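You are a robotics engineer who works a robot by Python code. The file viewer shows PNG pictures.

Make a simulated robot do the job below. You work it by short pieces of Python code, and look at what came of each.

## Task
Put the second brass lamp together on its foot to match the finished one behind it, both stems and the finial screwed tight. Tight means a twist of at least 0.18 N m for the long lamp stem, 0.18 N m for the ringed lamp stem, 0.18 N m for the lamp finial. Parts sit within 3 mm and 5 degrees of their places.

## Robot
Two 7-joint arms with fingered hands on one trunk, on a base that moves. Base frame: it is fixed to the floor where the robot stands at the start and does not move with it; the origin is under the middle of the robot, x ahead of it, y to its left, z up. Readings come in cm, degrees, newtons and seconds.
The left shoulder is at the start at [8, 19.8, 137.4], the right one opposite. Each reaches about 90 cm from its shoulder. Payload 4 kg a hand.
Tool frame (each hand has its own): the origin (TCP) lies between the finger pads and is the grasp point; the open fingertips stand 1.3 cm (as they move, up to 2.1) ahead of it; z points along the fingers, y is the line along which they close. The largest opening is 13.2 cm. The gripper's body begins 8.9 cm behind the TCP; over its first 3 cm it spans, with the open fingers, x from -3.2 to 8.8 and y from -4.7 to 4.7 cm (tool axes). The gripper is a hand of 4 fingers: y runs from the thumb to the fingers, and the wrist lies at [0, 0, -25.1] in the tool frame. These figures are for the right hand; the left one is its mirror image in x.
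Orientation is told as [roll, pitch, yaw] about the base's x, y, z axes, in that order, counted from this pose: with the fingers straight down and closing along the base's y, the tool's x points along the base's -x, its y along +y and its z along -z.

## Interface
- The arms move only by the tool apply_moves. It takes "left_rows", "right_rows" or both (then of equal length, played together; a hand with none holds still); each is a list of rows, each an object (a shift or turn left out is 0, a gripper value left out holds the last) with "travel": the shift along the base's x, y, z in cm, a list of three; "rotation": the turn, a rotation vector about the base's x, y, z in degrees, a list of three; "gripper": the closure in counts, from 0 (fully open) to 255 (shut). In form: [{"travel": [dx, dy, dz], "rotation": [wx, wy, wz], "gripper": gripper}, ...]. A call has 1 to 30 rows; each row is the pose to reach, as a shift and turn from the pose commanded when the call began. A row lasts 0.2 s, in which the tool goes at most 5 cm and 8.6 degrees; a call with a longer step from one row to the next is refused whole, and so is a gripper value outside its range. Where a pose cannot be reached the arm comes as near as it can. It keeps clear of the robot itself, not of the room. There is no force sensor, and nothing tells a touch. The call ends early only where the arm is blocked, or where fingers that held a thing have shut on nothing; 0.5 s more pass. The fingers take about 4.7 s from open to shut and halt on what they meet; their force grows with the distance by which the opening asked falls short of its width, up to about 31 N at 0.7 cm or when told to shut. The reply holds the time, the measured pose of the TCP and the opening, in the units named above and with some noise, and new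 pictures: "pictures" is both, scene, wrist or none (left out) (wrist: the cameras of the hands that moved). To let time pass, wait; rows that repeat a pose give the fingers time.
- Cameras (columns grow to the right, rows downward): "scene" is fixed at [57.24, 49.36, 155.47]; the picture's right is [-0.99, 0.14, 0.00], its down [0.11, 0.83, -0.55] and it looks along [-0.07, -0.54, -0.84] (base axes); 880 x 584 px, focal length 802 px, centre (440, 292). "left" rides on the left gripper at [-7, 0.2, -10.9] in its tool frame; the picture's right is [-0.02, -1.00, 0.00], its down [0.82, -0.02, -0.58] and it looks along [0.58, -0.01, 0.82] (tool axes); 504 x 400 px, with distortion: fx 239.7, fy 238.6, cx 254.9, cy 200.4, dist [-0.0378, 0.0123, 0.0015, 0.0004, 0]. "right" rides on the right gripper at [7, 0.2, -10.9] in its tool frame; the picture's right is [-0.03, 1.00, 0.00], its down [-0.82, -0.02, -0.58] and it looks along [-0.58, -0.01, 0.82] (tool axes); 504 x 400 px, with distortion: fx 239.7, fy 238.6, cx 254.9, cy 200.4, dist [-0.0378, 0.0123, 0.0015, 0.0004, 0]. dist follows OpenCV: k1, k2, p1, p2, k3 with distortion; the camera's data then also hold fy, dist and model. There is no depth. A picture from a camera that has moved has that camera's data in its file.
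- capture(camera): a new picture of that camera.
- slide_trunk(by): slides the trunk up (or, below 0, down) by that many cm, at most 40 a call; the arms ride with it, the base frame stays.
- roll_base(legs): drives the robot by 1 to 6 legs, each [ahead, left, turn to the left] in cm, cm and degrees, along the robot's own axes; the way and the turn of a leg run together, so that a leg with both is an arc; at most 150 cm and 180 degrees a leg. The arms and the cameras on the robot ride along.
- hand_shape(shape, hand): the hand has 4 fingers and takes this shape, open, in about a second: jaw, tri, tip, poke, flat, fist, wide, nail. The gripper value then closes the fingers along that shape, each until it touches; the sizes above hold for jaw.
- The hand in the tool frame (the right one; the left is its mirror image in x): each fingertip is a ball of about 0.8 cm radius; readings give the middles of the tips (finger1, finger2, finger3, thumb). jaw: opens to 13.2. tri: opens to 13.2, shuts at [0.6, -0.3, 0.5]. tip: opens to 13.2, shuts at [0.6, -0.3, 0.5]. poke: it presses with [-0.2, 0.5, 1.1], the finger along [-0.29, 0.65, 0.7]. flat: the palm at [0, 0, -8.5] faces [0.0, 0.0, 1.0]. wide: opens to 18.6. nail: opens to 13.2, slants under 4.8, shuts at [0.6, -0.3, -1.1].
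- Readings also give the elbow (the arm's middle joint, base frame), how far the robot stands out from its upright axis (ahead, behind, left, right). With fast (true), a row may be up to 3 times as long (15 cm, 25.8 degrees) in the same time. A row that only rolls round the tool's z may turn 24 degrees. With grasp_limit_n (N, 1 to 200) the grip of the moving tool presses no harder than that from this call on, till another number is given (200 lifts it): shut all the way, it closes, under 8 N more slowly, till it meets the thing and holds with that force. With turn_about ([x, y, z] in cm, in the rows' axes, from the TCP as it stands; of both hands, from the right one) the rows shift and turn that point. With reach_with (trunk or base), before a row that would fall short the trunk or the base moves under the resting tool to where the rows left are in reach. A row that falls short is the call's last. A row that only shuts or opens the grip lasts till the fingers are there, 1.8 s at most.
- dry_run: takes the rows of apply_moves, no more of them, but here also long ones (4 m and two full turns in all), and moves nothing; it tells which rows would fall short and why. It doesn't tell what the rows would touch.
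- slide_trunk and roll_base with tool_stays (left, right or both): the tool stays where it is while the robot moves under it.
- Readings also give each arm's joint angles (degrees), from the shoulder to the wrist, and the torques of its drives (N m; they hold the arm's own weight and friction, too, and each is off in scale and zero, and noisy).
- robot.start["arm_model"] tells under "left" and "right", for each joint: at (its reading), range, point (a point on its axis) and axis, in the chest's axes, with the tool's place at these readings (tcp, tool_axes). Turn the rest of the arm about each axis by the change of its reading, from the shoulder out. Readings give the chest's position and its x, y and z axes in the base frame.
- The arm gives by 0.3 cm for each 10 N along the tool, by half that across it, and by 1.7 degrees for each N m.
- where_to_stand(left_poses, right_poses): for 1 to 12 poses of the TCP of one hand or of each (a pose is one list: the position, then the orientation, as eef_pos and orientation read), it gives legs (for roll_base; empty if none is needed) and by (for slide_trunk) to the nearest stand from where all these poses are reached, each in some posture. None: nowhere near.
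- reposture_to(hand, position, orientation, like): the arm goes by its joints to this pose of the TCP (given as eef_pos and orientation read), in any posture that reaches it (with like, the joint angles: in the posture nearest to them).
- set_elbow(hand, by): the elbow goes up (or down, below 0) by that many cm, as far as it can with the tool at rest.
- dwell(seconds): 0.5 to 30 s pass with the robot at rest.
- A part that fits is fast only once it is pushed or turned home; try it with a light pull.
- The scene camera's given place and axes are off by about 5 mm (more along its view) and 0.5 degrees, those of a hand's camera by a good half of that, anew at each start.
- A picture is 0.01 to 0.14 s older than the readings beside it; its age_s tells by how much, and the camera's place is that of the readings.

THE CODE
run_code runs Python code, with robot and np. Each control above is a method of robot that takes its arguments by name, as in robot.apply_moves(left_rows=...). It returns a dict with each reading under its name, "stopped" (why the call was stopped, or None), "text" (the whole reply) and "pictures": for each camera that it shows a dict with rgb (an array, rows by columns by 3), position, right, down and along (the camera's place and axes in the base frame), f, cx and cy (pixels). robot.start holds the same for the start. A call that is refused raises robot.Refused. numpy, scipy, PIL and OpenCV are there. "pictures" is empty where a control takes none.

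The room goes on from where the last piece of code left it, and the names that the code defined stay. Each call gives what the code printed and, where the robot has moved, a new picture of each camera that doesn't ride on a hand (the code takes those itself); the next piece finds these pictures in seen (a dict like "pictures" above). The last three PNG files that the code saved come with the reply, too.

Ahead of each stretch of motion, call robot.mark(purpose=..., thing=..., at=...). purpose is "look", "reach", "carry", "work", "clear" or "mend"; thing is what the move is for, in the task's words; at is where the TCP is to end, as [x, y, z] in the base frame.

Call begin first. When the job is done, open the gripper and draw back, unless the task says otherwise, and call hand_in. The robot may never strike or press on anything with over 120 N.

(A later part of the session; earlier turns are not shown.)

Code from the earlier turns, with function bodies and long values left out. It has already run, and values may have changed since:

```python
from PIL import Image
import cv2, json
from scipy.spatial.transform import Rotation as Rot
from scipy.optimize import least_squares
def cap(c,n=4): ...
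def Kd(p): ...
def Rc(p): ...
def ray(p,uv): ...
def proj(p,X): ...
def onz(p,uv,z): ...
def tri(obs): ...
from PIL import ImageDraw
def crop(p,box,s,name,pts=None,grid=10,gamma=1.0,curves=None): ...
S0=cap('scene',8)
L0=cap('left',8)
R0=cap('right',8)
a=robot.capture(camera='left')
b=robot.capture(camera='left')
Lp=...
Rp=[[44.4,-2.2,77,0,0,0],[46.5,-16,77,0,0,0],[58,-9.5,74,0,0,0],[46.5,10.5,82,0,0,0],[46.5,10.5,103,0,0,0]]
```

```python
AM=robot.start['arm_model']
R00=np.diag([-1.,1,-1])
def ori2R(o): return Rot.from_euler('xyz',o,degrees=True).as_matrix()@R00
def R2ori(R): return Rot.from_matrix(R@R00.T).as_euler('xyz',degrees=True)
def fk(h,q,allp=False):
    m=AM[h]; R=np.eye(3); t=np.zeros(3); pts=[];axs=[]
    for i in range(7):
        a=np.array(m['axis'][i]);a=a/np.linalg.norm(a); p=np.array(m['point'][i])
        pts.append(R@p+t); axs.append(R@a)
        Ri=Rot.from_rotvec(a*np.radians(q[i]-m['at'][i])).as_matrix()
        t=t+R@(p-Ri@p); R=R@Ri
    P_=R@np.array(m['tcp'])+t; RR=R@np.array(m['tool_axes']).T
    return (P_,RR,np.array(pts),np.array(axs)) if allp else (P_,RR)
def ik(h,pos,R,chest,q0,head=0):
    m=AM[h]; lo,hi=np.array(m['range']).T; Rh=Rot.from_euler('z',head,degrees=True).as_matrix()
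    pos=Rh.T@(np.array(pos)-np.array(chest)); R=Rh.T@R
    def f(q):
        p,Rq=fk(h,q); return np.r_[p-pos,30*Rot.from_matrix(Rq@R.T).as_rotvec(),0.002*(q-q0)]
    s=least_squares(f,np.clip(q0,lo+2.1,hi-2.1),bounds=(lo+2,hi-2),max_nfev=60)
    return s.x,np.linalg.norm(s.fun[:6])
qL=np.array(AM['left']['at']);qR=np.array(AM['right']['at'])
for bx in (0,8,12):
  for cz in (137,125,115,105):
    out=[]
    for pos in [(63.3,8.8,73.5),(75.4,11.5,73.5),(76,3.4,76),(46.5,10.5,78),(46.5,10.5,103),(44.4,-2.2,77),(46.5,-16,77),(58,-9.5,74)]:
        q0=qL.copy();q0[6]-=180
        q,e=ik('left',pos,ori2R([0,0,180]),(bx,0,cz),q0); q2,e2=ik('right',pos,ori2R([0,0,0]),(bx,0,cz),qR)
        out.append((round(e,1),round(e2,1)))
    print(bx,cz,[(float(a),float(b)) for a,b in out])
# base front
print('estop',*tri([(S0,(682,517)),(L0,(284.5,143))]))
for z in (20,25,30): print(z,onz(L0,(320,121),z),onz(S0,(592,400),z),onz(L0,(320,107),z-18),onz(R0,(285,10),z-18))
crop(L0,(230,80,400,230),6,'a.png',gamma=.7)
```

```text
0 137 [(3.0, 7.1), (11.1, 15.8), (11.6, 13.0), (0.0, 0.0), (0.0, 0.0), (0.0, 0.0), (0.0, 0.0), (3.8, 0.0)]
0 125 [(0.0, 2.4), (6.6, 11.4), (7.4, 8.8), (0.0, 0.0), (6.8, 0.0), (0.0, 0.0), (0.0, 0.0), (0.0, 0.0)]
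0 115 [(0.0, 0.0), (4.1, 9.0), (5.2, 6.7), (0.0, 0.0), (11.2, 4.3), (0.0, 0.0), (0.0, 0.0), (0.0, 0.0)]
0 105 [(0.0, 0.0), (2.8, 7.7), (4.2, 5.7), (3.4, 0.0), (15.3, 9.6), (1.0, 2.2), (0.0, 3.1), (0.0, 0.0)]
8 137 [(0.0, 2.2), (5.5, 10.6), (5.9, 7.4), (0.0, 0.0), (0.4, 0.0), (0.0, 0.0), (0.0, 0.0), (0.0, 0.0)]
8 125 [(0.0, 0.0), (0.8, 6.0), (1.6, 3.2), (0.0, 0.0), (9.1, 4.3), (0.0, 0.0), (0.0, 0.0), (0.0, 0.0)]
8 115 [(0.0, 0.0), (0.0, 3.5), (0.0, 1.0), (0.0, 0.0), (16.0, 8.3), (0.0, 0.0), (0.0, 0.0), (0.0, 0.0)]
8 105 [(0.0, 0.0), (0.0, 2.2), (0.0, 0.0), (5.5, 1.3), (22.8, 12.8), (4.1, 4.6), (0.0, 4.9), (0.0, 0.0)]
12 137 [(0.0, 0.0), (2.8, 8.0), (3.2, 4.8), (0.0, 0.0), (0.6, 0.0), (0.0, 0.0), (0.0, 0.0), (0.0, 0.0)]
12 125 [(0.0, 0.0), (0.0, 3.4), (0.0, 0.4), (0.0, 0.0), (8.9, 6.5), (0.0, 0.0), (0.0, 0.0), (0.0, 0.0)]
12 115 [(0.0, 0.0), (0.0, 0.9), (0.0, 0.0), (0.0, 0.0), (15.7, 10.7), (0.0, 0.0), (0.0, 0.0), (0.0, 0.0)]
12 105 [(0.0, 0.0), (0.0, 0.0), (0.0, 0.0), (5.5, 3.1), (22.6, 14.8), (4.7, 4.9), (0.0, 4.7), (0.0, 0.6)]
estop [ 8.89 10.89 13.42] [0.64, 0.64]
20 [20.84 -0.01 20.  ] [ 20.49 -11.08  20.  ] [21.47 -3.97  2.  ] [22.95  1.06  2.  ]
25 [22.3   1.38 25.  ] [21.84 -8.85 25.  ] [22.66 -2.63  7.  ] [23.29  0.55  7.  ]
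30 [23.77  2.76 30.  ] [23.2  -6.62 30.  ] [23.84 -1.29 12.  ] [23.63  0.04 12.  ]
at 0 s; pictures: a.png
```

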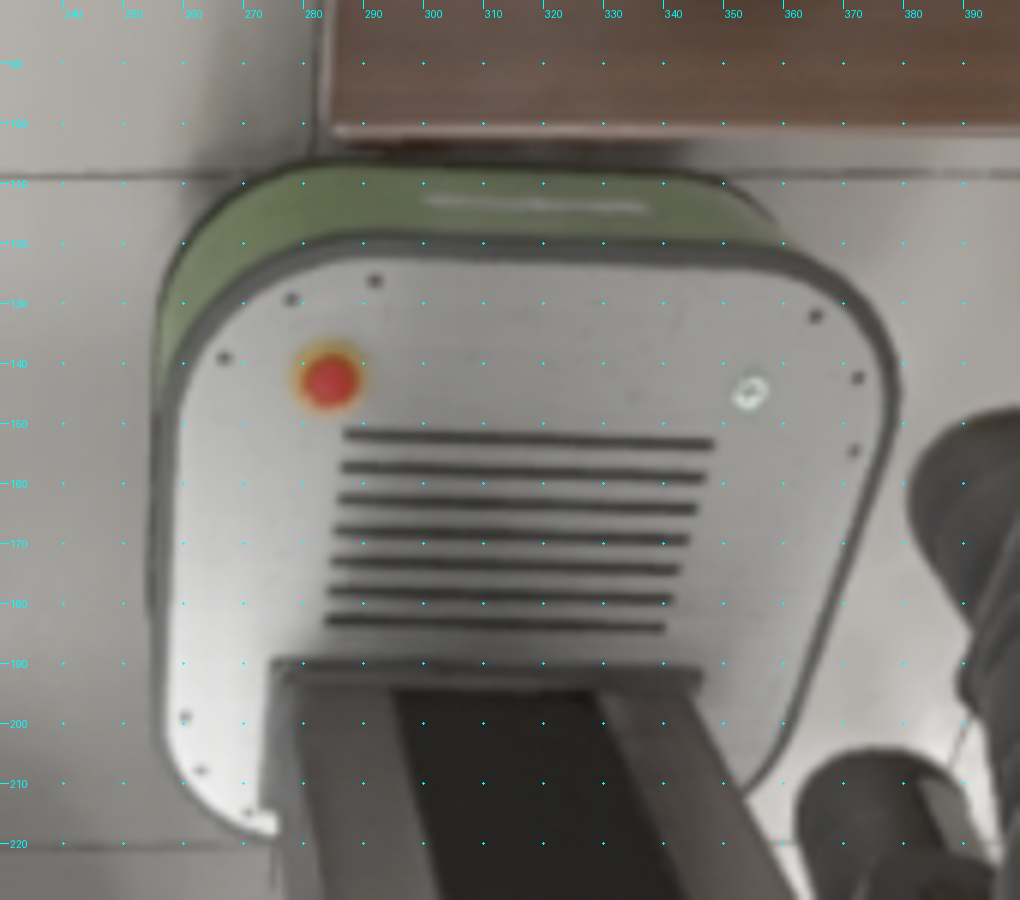

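```python
PIC={'S0':(S0,'scene'),'L0':(L0,'left'),'R0':(R0,'right')}
CAL={k:np.zeros(6) for k in ('scene','left','right')}
def corr(p,c,extra=None):
    d=CAL[c] if isinstance(c,str) else c
    R=Rc(p); q=dict(p); q['position']=np.array(p['position'])+R.T@d[:3]
    R=Rot.from_rotvec(np.radians(d[3:])).as_matrix()@R
    if extra is not None:
        # reading noise: shift and turn about the TCP
        tcp=q['position']+R[2]*12.95; Q=Rot.from_rotvec(np.radians(extra[3:])).as_matrix()
        q['position']=tcp+extra[:3]+Q@(q['position']-tcp); R=R@Q.T
    q['right'],q['down'],q['along']=R; return q
PT={'bowl':{'S0':(373.2,261.2),'R0':(260.4,204.4)},'plate':{'S0':(342.9,403.9),'R0':(345.6,219.8)},'knob':{'S0':(232.8,437.8),'R0':(348.1,259.4)},
'fin':{'S0':(217.8,354),'R0':(318.6,276.5)},'longsh':{'S0':(495.5,273),'R0':(309.3,150.7)},'ringsh':{'S0':(456.8,191),'R0':(218,161.3)},
'longtip':{'S0':(497,255.5),'R0':(313.8,160)},'ringtip':{'S0':(457.3,172.5),'R0':(215.5,169.7)},'corner':{'S0':(583.5,473.5),'L0':(285.5,101.5),'R0':(437,96)},
'stud':{'S0':(487.3,385.5),'L0':(390.5,17.7)},'foottop':{'S0':(486.2,396),'L0':(379.2,18.5)},'estop':{'S0':(682,517),'L0':(284.5,143)}}
def ba0():
    names=list(PT); X0=np.array([tri([(PIC[k][0],uv) for k,uv in PT[n].items()])[0] for n in names])
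    def f(x):
        C=dict(zip(CAL,x[:18].reshape(3,6))); X=x[18:].reshape(-1,3)
        Q={k:corr(p,C[c]) for k,(p,c) in PIC.items()}
        r=[C['scene']/[.5,.5,1,.5,.5,.5],C['left']/.3,C['right']/.3]
        for n,Xi in zip(names,X):
            for k,uv in PT[n].items(): r.append((proj(Q[k],Xi)[0]-uv)/(0.5 if n not in('corner','estop') else 1))
        return np.concatenate(r)
    s=least_squares(f,np.r_[np.zeros(18),X0.ravel()])
    for k,v in zip(CAL,s.x[:18].reshape(3,6)): CAL[k]=v; print(k,v)
    for n,Xi in zip(names,s.x[18:].reshape(-1,3)): print(n,Xi)
    print(s.cost)
ba0()
S=corr(S0,'scene');Rr=corr(R0,'right');Ll=corr(L0,'left')
print('legs',onz(Rr,(315,65),0),onz(Rr,(237,70),0),onz(Rr,(212,66),0),onz(Ll,(283,67),0))
print('slab corner',*tri([(S,(521,114)),(Rr,(150,114))]))
print('bottle base',*tri([(S,(416.5,108)),(Rr,(147,198))]))
crop(R0,(60,40,340,350),4,'a.png',gamma=.7,grid=20);crop(S0,(230,0,660,240),3,'b.png',gamma=.7,grid=20)
```

```text
scene [-0.29 -0.1   1.41 -0.03  0.54 -0.29]
left [-0.11 -0.22  0.   -0.07  0.03  0.05]
right [-0.01 -0.1  -0.33 -0.17 -0.14  0.11]
bowl [58.66 -9.7  73.81]
plate [63.76  8.71 73.1 ]
knob [75.71 11.43 73.88]
fin [76.39  3.39 78.2 ]
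longsh [44.93 -2.28 79.06]
ringsh [ 47.27 -16.59  77.16]
longtip [44.91 -2.3  82.41]
ringtip [ 47.17 -16.61  80.49]
corner [38.81 19.7  71.39]
stud [48.21 11.57 78.93]
foottop [48.25 11.66 76.63]
estop [14.01 12.77 24.04]
4.651985493780631
legs [40.85 14.69  0.  ] [ 42.07 -17.86   0.  ] [ 40.28 -28.18   0.  ] [36.26 12.98  0.  ]
slab corner [ 38.08 -23.6   82.23] [0.01, 0.01]
bottle base [ 51.01 -27.57  81.66] [0.3, 0.3]
at 0 s; pictures: a.png, b.png
```

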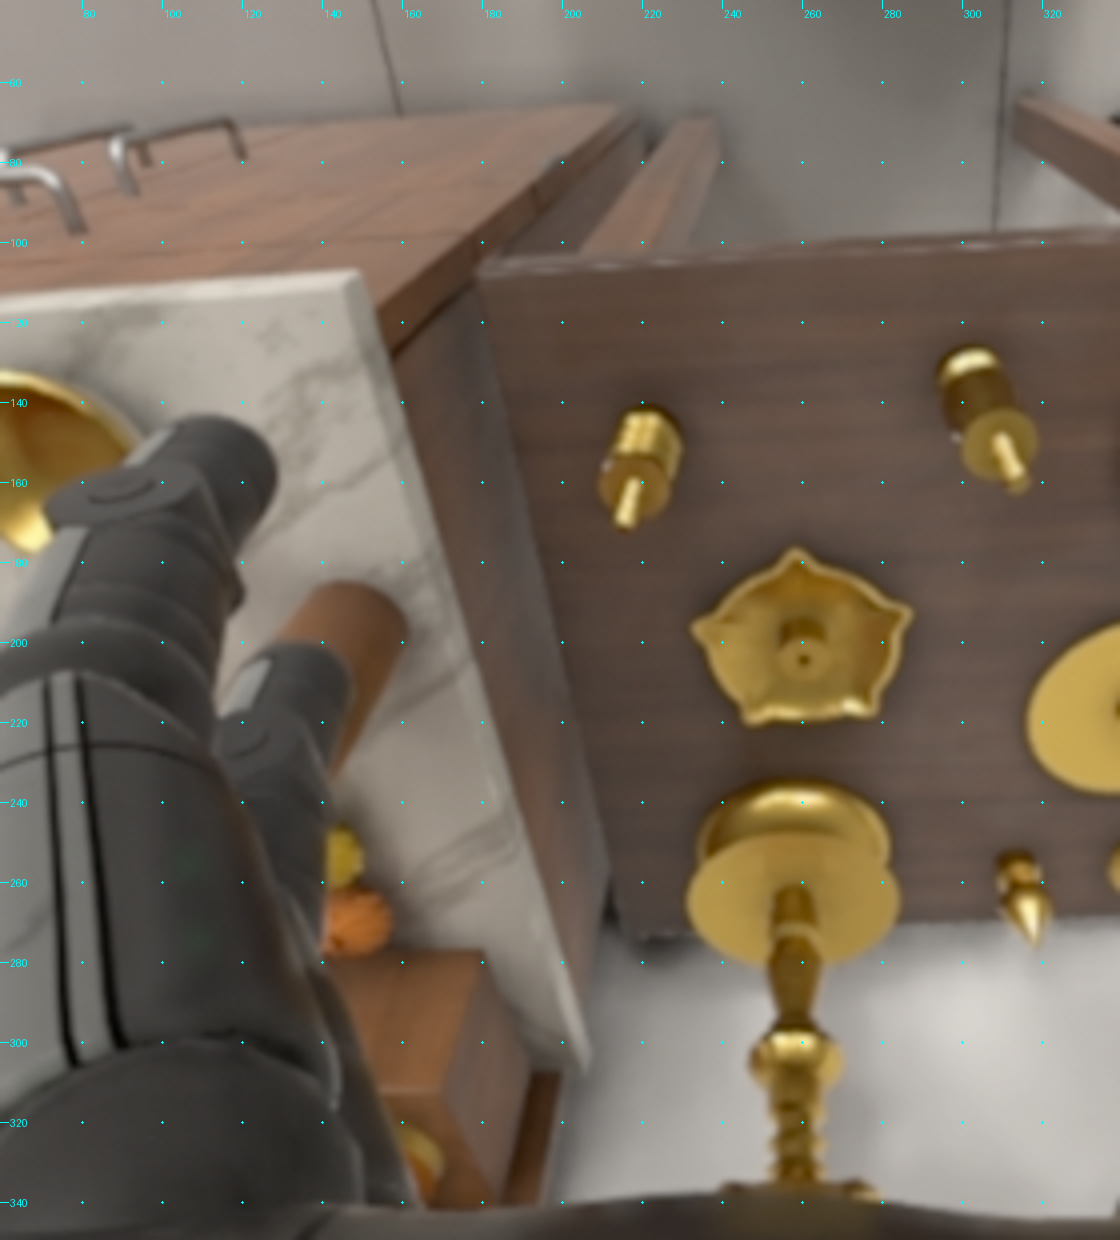

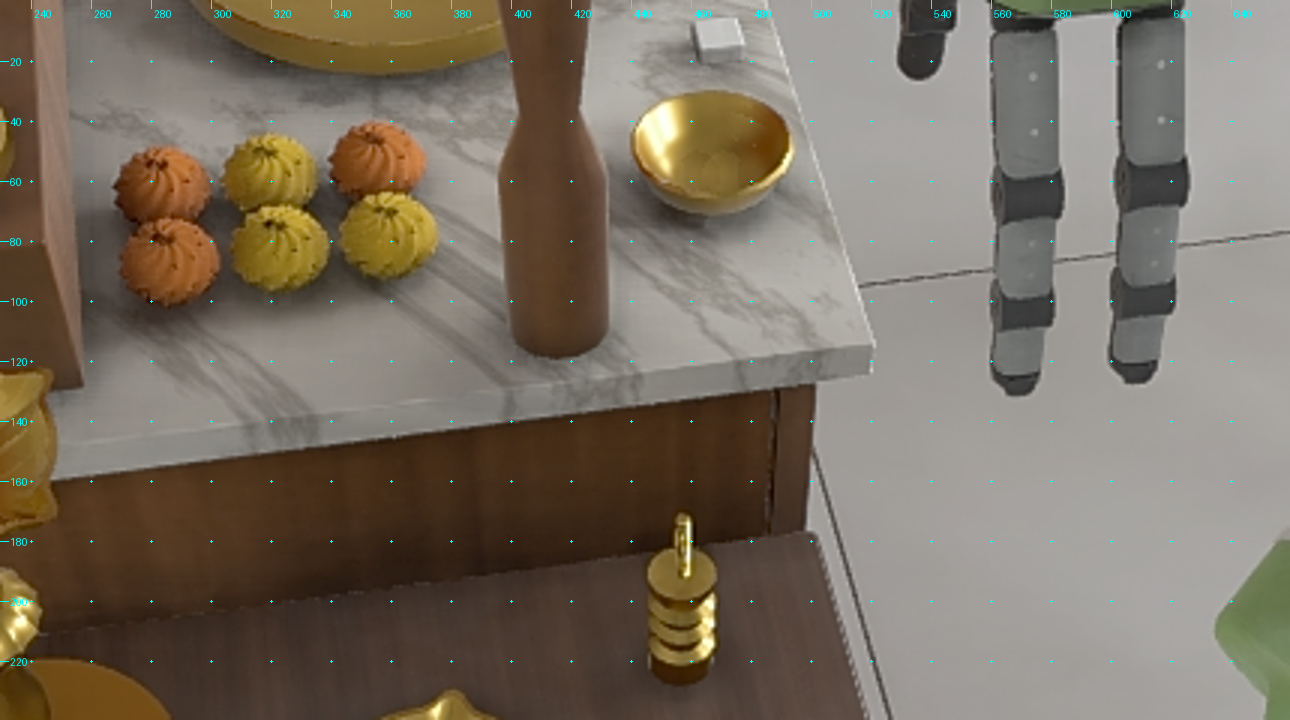

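```python
robot.mark(purpose='reach',thing='lamp drip plate',at=[51.1,23.9,95.9])
r=robot.roll_base(legs=[[12,0,0]]); ST=r; print(r['text'])
L1=cap('left',6);R1=cap('right',6);S1=cap('scene',6)
crop(L1,(200,0,504,200),5,'a.png',gamma=.7);crop(R1,(130,20,470,345),5,'b.png',gamma=.7)
```

```text
time_s: 2.6
left_eef_pos: [51.27, 23.88, 95.82]
left_orientation: [0.0, 0.1, 0.1]
left_gripper_width: 13.2
left_shape: jaw
left_fingertips: [[-1.82, 7.44, 0.54], [1.88, 7.43, 0.57], [1.78, -7.33, 0.49], [-1.84, -7.42, 0.5]]
left_joint angles: [7.5, -39.2, 73.6, 78.5, 60.4, -148.4, 142.9]
left_joint torques: [-0.04, 4.69, 11.02, 5.88, 0.17, 0.11, -0.11]
left_elbow: [21.84, 19.99, 112.73]
right_eef_pos: [49.45, -10.33, 102.14]
right_orientation: [-0.2, 0.2, 0.0]
right_gripper_width: 13.21
right_shape: jaw
right_fingertips: [[1.8, 7.37, 0.45], [-1.81, 7.42, 0.52], [-1.75, -7.41, 0.57], [1.82, -7.47, 0.52]]
right_joint angles: [-17.8, -46.0, 90.0, 74.0, 105.8, 163.9, 33.6]
right_joint torques: [-0.19, 6.29, 14.17, 4.59, -0.04, 0.09, -0.01]
right_elbow: [21.89, -19.12, 116.36]
trunk travel left (down, up): [-78.3, 5.7]
robot x, y, heading: [11.55, -0.06, 0.1]
stands out: [48.8, 27.5, 32.2, 30.3]
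chest position: [12.16, 0.01, 137.41]
chest axes: [[1.0, 0.0, -0.0022], [0.0, 1.0, -0.0002], [0.0022, 0.0002, 1.0]]
at 3 s; pictures: scene, a.png, b.png
```

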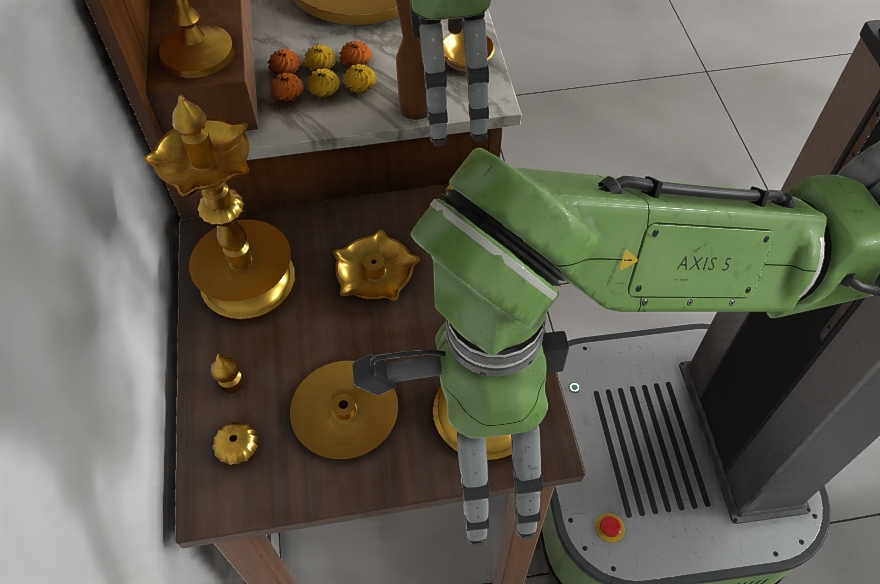

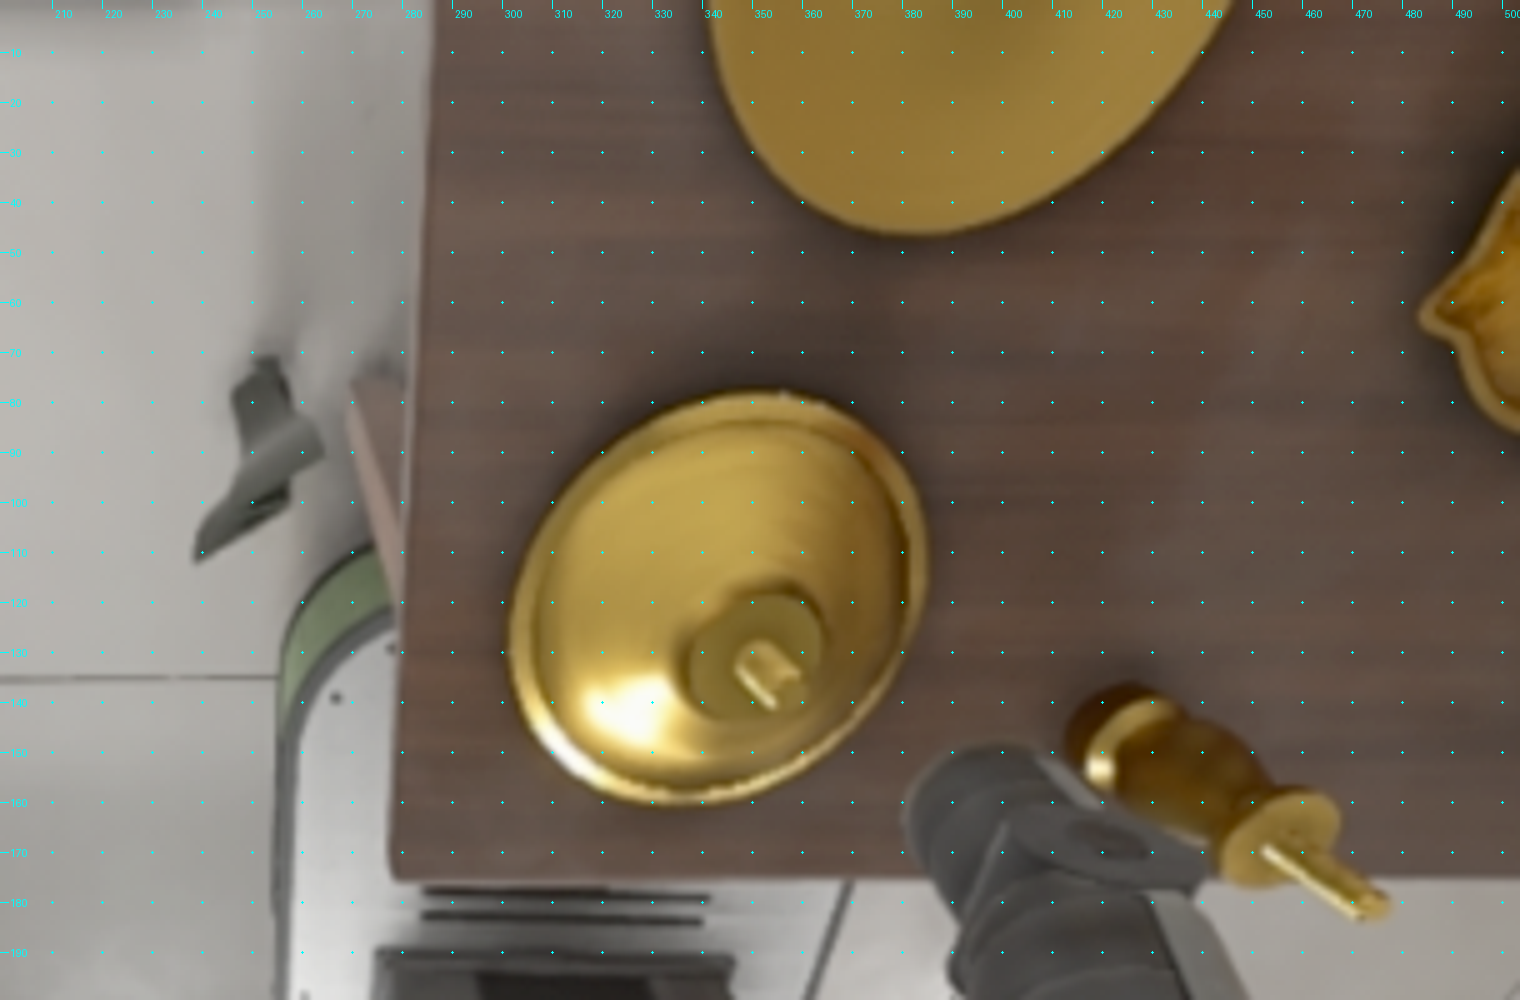

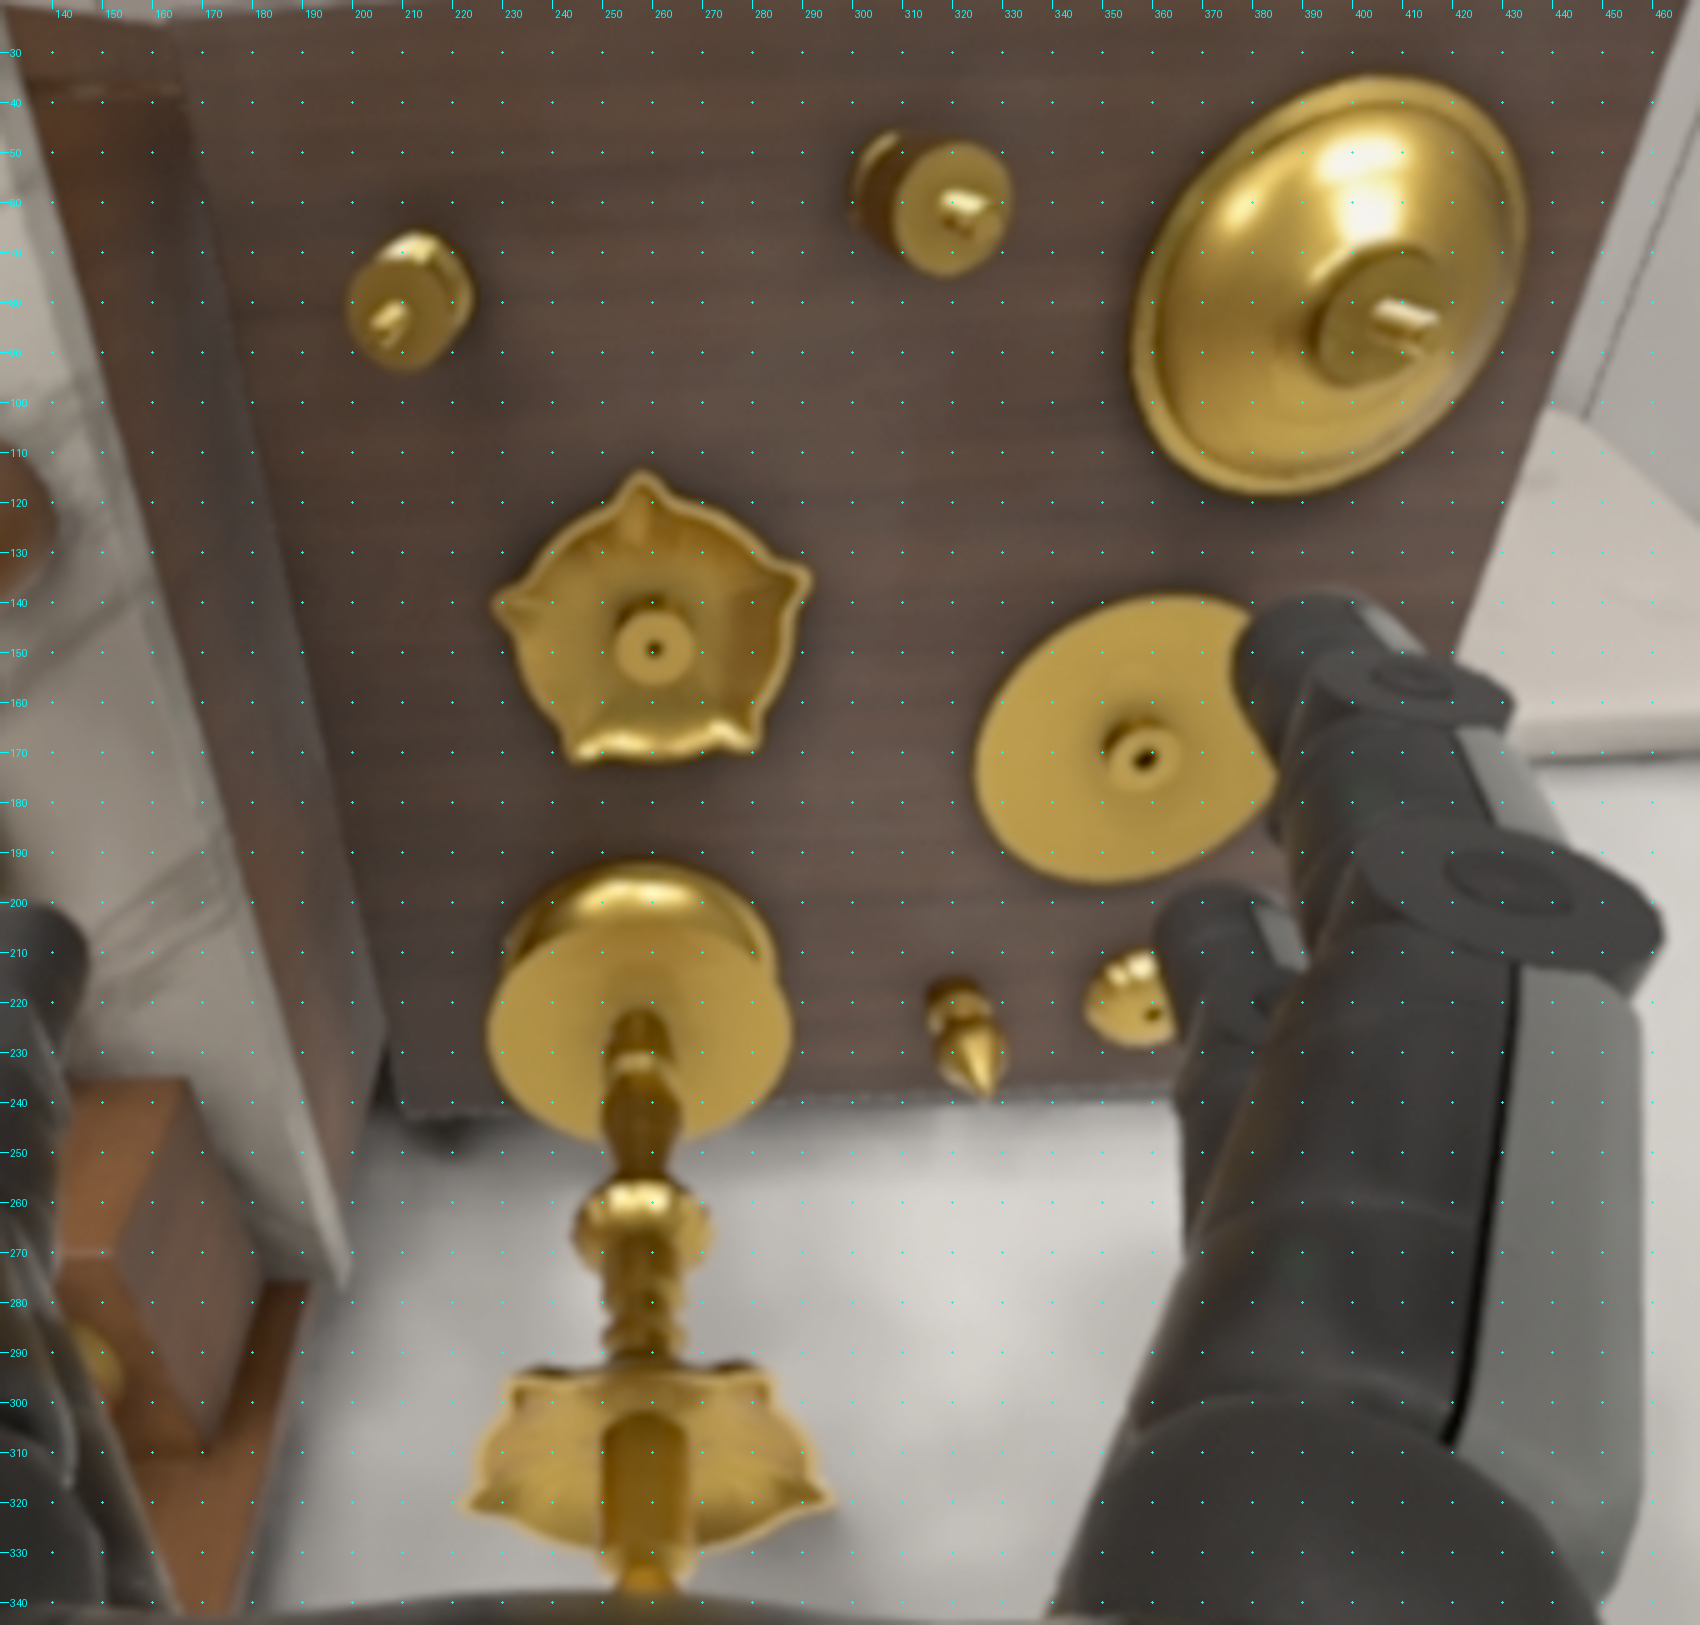

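```python
from scipy.ndimage import map_coordinates, gaussian_filter
PIC.update({'L1':(L1,'left'),'R1':(R1,'right'),'S1':(S1,'scene')})
EX={}
def cam(k): return corr(PIC[k][0],PIC[k][1],EX.get(k))
def circ3(c,r,n=90,a0=0,a1=360,R=None):
    t=np.radians(np.linspace(a0,a1,n)); D=np.c_[np.cos(t),np.sin(t),0*t]*r
    if R is not None: D=D@R.T
    return np.array(c)+D
def chan(p,mode):
    a=p['rgb'].astype(float)
    g={'lum':(a[...,0]+a[...,1])/2,'yel':(a[...,0]+a[...,1])/2-a[...,2],'sat':100*(1-(a[...,2]+4)/(a[...,0]+4))}[mode]
    return gaussian_filter(g,0.5)
def edges(p,c,r,w=3,sign=-1,mode='lum',a0=0,a1=360,n=72,thr=2.,R=None,g=None):
    if g is None: g=chan(p,mode)
    U=proj(p,circ3(c,r,n,a0,a1,R)); U2=proj(p,circ3(c,r,n,a0+.5,a1+.5,R)); C=proj(p,c)[0]
    T=U2-U; T/=np.linalg.norm(T,axis=1)[:,None]; N=np.c_[T[:,1],-T[:,0]]; N*=np.sign(((U-C)*N).sum(1))[:,None]
    s=np.arange(-w-.5,w+.51,.1); out=[]; H,W=g.shape
    for u,nn in zip(U,N):
        if not(w+1<u[0]<W-w-2 and w+1<u[1]<H-w-2): continue
        q=u+s[:,None]*nn; v=map_coordinates(g,[q[:,1],q[:,0]],order=3,prefilter=False)
        d=np.gradient(v,.1); d=np.abs(d) if sign==0 else d*sign
        i=d.argmax()
        if 3<i<len(s)-4 and d[i]>thr: out.append(q[i])
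    return np.array(out)
def backz(p,U,z):
    K,d=Kd(p); x=cv2.undistortPoints(np.array(U,float)[:,None],K,d)[:,0]
    V=np.c_[x,np.ones(len(x))]@Rc(p); t=(z-p['position'][2])/V[:,2]
    return p['position']+V*t[:,None], t/p['f']
def fitc(p,c,r,ws=(4,2.5,1.5),fixr=False,**kw):
    c=np.array(c,float); g=chan(p,kw.pop('mode','lum')); r0=r
    for w in ws:
        U=edges(p,c,r,w,g=g,**kw); X,sc=backz(p,U,c[2])
        f=lambda x:np.r_[(np.linalg.norm(X[:,:2]-x[:2],axis=1)-x[2])/sc,(x[2]-r0)*(30 if fixr else .3)]
        s=least_squares(f,[c[0],c[1],r],loss='cauchy',f_scale=.3); c[:2]=s.x[:2]; r=s.x[2]
    k=np.abs(s.fun[:-1])<.45
    return c,r,U[k],len(U)
def blob(p,uv,rad):
    g=chan(p,'lum'); uv=np.array(uv,float)
    for _ in range(4):
        yy,xx=np.mgrid[-rad:rad+.01:.25,-rad:rad+.01:.25]; m=xx**2+yy**2<=rad**2
        v=map_coordinates(g,[yy+uv[1],xx+uv[0]],order=1); bg=np.median(v[m&(xx**2+yy**2>(rad-.7)**2)])
        w=np.clip((bg-v)/(bg-v[m].min())-.25,0,.5)*m; uv=uv+[(w*xx).sum()/w.sum(),(w*yy).sum()/w.sum()]
    return uv
V=dict(foot_x=48.25,foot_y=11.6,plate_x=63.76,plate_y=8.7,knob_x=75.7,knob_y=11.4,bowl_x=58.66,bowl_y=-9.7,long_x=44.93,long_y=-2.28,ring_x=47.27,ring_y=-16.6,fin_x=76.4,fin_y=3.4,ref_x=74.5,ref_y=-10.,
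 foot_top_z=76.6,foot_top_r=1.72,foot_rim_z=72.2,foot_rim_r=5.9,plate_rim_z=72.5,plate_rim_r=6.1,plate_top_z=73.1,knob_top_z=73.9,bowl_top_z=73.8,long_top_z=79.06,long_top_r=1.42,ring_top_z=77.16,ring_top_r=1.42,ref_rim_z=77.5,ref_rim_r=6.1)
OBS={}
def C3(o,f): return np.array([V[o+'_x'],V[o+'_y'],V[f'{o}_{f}_z']])
def addc(k,o,f,uv=None,**kw):
    p=cam(k); c=C3(o,f)
    if uv is not None: c=onz(p,uv,c[2])
    c,r,U,n=fitc(p,c,V[f'{o}_{f}_r'],**kw); OBS[k,o,f]=('c',U); print(k,o,f,c,round(r,3),len(U),n)
def addh(k,o,uv=None,rad=4,f='top'):
    p=cam(k)
    if uv is None: uv=proj(p,C3(o,f))[0]
    u=blob(p,uv,rad); OBS[k,o,f+'.']=('p',u,.2); print(k,o,u,onz(p,u,V[f'{o}_{f}_z']))
def BA(show=True):
    names=[n for n in V]; pk=sorted({k for k,_,_ in OBS if PIC[k][1]!='scene'}); ck=[k for k in OBS if OBS[k][0]=='c']; v0=np.array([V[n] for n in names])
    nv=len(names)
    def f(x,rep=False):
        C=dict(zip(CAL,x[:18].reshape(3,6))); v=dict(zip(names,x[18:18+nv])); E=dict(zip(pk,x[18+nv:].reshape(-1,6)))
        Q={k:corr(PIC[k][0],C[PIC[k][1]],E.get(k)) for k in {k for k,_,_ in OBS}}
        r=[C['scene']/[.5,.5,1,.5,.5,.5],C['left']/[.25,.25,.4,.3,.3,.3],C['right']/[.25,.25,.4,.3,.3,.3],(x[18:18+nv]-v0)/10]+[E[k]/[.04,.04,.04,.08,.08,.08] for k in pk]
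        for (k,o,ft),ob in OBS.items():
            ft=ft.rstrip('.'); c=np.array([v[o+'_x'],v[o+'_y'],v[f'{o}_{ft}_z']])
            if ob[0]=='p': e=(proj(Q[k],c)[0]-ob[1]); r.append(e/ob[2])
            else:
                X,sc=backz(Q[k],ob[1],c[2]); e=(np.linalg.norm(X[:,:2]-c[:2],axis=1)-v[f'{o}_{ft}_r'])/sc; m=e.mean()
                r.append((e-m)/.2*np.sqrt(min(1,6/len(e)))); r.append([m/.25]); e=np.array([m,e.std()])
            if rep and np.abs(e).max()>rep: print('   res',k,o,ft,ob[0],e)
        return np.concatenate(r)
    x0=np.r_[np.concatenate(list(CAL.values())),v0,np.concatenate([EX.get(k,np.zeros(6)) for k in pk])]
    s=least_squares(f,x0,loss='soft_l1',f_scale=2,max_nfev=15); sd=np.sqrt(np.diag(np.linalg.inv(s.jac.T@s.jac)))
    for i,k in enumerate(CAL): CAL[k]=s.x[6*i:6*i+6].copy(); print(k,CAL[k],sd[6*i:6*i+6])
    for i,n in enumerate(names): V[n]=s.x[18+i]
    for k,e in zip(pk,s.x[18+nv:].reshape(-1,6)): EX[k]=e
    if show: print('; '.join(f'{n} {V[n]:.2f}±{sd[18+i]:.2f}' for i,n in enumerate(names)))
    print('cost',s.cost); f(s.x,.35)
def ov(k,box,s,name,extra=(),gamma=.7,**kw):
    pts=[]
    for (kk,o,f),ob in OBS.items():
        if kk==k: pts+=list(np.atleast_2d(ob[1]))
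    return crop(PIC[k][0],box,s,name,pts=pts,gamma=gamma,curves=[proj(cam(k),e) for e in extra],**kw)
for o,a,b,c,rs in [('bowl',(373.2,261.2),(260.4,204.4),(260.6,149.2),5),('plate',(342.9,403.9),(345.6,219.8),(358.3,171.2),7),('knob',(232.8,437.8),(348.1,259.4),(360.1,222.2),6)]:
    addh('S0',o,a,rs);addh('R0',o,b,3.3);addh('R1',o,c,3.3 if o=='knob' else 4.2)
for k,uv in [('S0',(486.2,396)),('L0',(379.2,18.5)),('L1',(350.5,131))]: addc(k,'foot','top',uv,ws=(2,1.5,1),thr=1)
for k,uv in [('S0',(495.5,273)),('R0',(309.3,150.7)),('R1',(320,61)),('L1',(455.5,167))]: addc(k,'long','top',uv,ws=(2,1.5,1))
for k,uv in [('S0',(456.8,191)),('R0',(218,161.3)),('R1',(209.5,82.5))]: addc(k,'ring','top',uv,ws=(2,1.5,1))
for k in ['S0','R0','R1','L1']: addc(k,'plate','rim')
for k in ['S0','R0','R1','L0','L1']: addc(k,'foot','rim')
for k,uv in [('S0',(239.5,259.5)),('R0',(257.7,265)),('R1',(257.3,226.5))]: addc(k,'ref','rim',uv,mode='yel',thr=8)
BA()
ov('S0',(170,160,560,480),4,'a.png',grid=0);ov('R1',(180,20,470,260),5,'b.png',grid=0);ov('L1',(270,0,504,200),5,'c.png',grid=0)
for cz in (119,122,125):
    for pos in [(75.7,11.4,73),(76.4,3.4,75),(48.2,11.6,84),(48.2,11.6,92)]:
        q0=qL.copy();q0[6]-=90
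        print(cz,pos,*ik('left',pos,ori2R([0,0,-90]),(12.1,0,cz),q0))
    print(cz,'R',*ik('right',(48.2,11.6,89),ori2R([0,0,90]),(12.1,0,cz),qR-[0,0,0,0,0,0,90]))
```

```text
S0 bowl [373.37 261.22] [58.64 -9.7  73.8 ]
R0 bowl [260.51 204.69] [58.76 -9.69 73.8 ]
R1 bowl [260.47 149.34] [58.66 -9.57 73.8 ]
S0 plate [342.9  404.04] [63.76  8.73 73.1 ]
R0 plate [345.78 219.97] [63.82  8.76 73.1 ]
R1 plate [358.65 171.45] [63.75  8.91 73.1 ]
S0 knob [232.79 437.88] [75.71 11.45 73.9 ]
R0 knob [348.14 259.6 ] [75.77 11.45 73.9 ]
R1 knob [365.84 220.91] [75.34 12.77 73.9 ]
S0 foot top [48.25 11.63 76.6 ] 1.685 47 50
L0 foot top [48.17 11.64 76.6 ] 1.632 41 51
L1 foot top [48.33 11.78 76.6 ] 1.626 39 44
S0 long top [44.9  -2.31 79.06] 1.42 62 68
R0 long top [44.99 -2.26 79.06] 1.429 68 72
R1 long top [44.88 -2.14 79.06] 1.437 70 72
L1 long top [44.75 -2.16 79.06] 1.421 46 49
S0 ring top [ 47.24 -16.63  77.16] 1.428 68 70
R0 ring top [ 47.4  -16.63  77.16] 1.403 37 54
R1 ring top [ 47.26 -16.53  77.16] 1.407 50 56
S0 plate rim [63.74  8.89 72.5 ] 6.015 72 72
R0 plate rim [63.57  8.62 72.5 ] 6.073 58 60
R1 plate rim [63.62  8.76 72.5 ] 6.067 60 62
L1 plate rim [63.62  9.05 72.5 ] 6.016 29 29
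S0 foot rim [48.14 11.21 72.2 ] 5.845 72 72
R0 foot rim [48.28 11.33 72.2 ] 5.905 61 62
R1 foot rim [48.15 11.46 72.2 ] 5.893 72 72
L0 foot rim [48.24 11.25 72.2 ] 5.869 42 42
L1 foot rim [48.   11.39 72.2 ] 5.871 71 72
S0 ref rim [74.2  -9.64 77.5 ] 5.96 41 43
R0 ref rim [ 73.05 -10.5   77.5 ] 5.881 48 50
R1 ref rim [ 73.51 -10.38  77.5 ] 5.923 47 49
scene [-0.17  0.3   1.82 -0.4   0.55 -0.06] [0.29 0.28 0.35 0.17 0.16 0.15]
left [ 0.09 -0.02 -0.05  0.01 -0.16  0.22] [0.2  0.21 0.23 0.17 0.18 0.18]
right [ 0.08 -0.   -0.37 -0.1  -0.28  0.26] [0.2  0.21 0.25 0.14 0.16 0.17]
foot_x 48.06±0.20; foot_y 11.25±0.20; plate_x 63.51±0.22; plate_y 8.84±0.20; knob_x 75.26±0.24; knob_y 11.64±0.22; bowl_x 58.51±0.22; bowl_y -9.44±0.21; long_x 44.89±0.21; long_y -2.16±0.19; ring_x 47.27±0.22; ring_y -16.32±0.21; fin_x 76.40±10.00; fin_y 3.40±10.00; ref_x 74.17±0.24; ref_y -10.20±0.22; foot_top_z 76.29±0.26; foot_top_r 1.67±0.02; foot_rim_z 72.89±0.27; foot_rim_r 5.79±0.03; plate_rim_z 72.79±0.28; plate_rim_r 6.00±0.03; plate_top_z 73.68±0.28; knob_top_z 74.53±0.30; bowl_top_z 74.44±0.29; long_top_z 79.61±0.26; long_top_r 1.41±0.02; ring_top_z 77.83±0.28; ring_top_r 1.40±0.02; ref_rim_z 76.90±0.29; ref_rim_r 6.00±0.03
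cost 103.97884019222491
   res R0 knob top p [ 0.44 -0.09]
   res R1 knob top p [-5.13  1.44]
119 (75.7, 11.4, 73) [  -8.51   34.06   24.94   34.98   38.32 -115.29   46.8 ] 0.003316524926725242
119 (76.4, 3.4, 75) [ -16.14   43.48   18.72   30.58   37.39 -113.53   53.5 ] 0.0045804857116285526
119 (48.2, 11.6, 84) [ -16.06  -51.74   93.     75.91   71.24 -160.68   87.28] 0.0020763268864629025
119 (48.2, 11.6, 92) [ -16.06  -56.67   93.     88.81   72.46 -162.     88.51] 5.561941483252326
119 R [-48.   -12.64  92.37  37.8  107.61 162.   -24.42] 0.001370764836980007
122 (75.7, 11.4, 73) [  -8.51   36.23   20.02   32.89   34.73 -108.32   43.21] 0.0040375958403917975
122 (76.4, 3.4, 75) [ -16.14   46.2    13.07   28.39   33.74 -106.27   49.84] 0.0059714734992149816
122 (48.2, 11.6, 84) [ -16.07  -51.14   88.38   76.16   61.69 -149.8    77.73] 0.0007165343121061376
122 (48.2, 11.6, 92) [ -16.06  -54.63   93.     83.83   72.46 -162.     88.51] 3.4580966128467434
122 R [-48.   -12.09  81.9   47.72 107.61 162.   -24.42] 0.0010072977178797729
125 (75.7, 11.4, 73) [  -8.51   39.86   13.78   29.91   31.12 -100.66   39.6 ] 0.00542467641806547
125 (76.4, 3.4, 75) [-16.15  51.51   4.82  24.95  29.78 -97.61  45.88] 0.009868917207486824
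125 (48.2, 11.6, 84) [ -16.07  -47.19   79.34   79.29   58.04 -145.29   74.08] 0.0005167359102801186
125 (48.2, 11.6, 92) [ -16.06  -52.68   93.     78.96   72.46 -162.     88.51] 1.318647259317864
125 R [-48.    -9.79  69.76  57.56 107.61 162.   -24.41] 0.0009169199481017326
at 3 s; pictures: a.png, b.png, c.png
```

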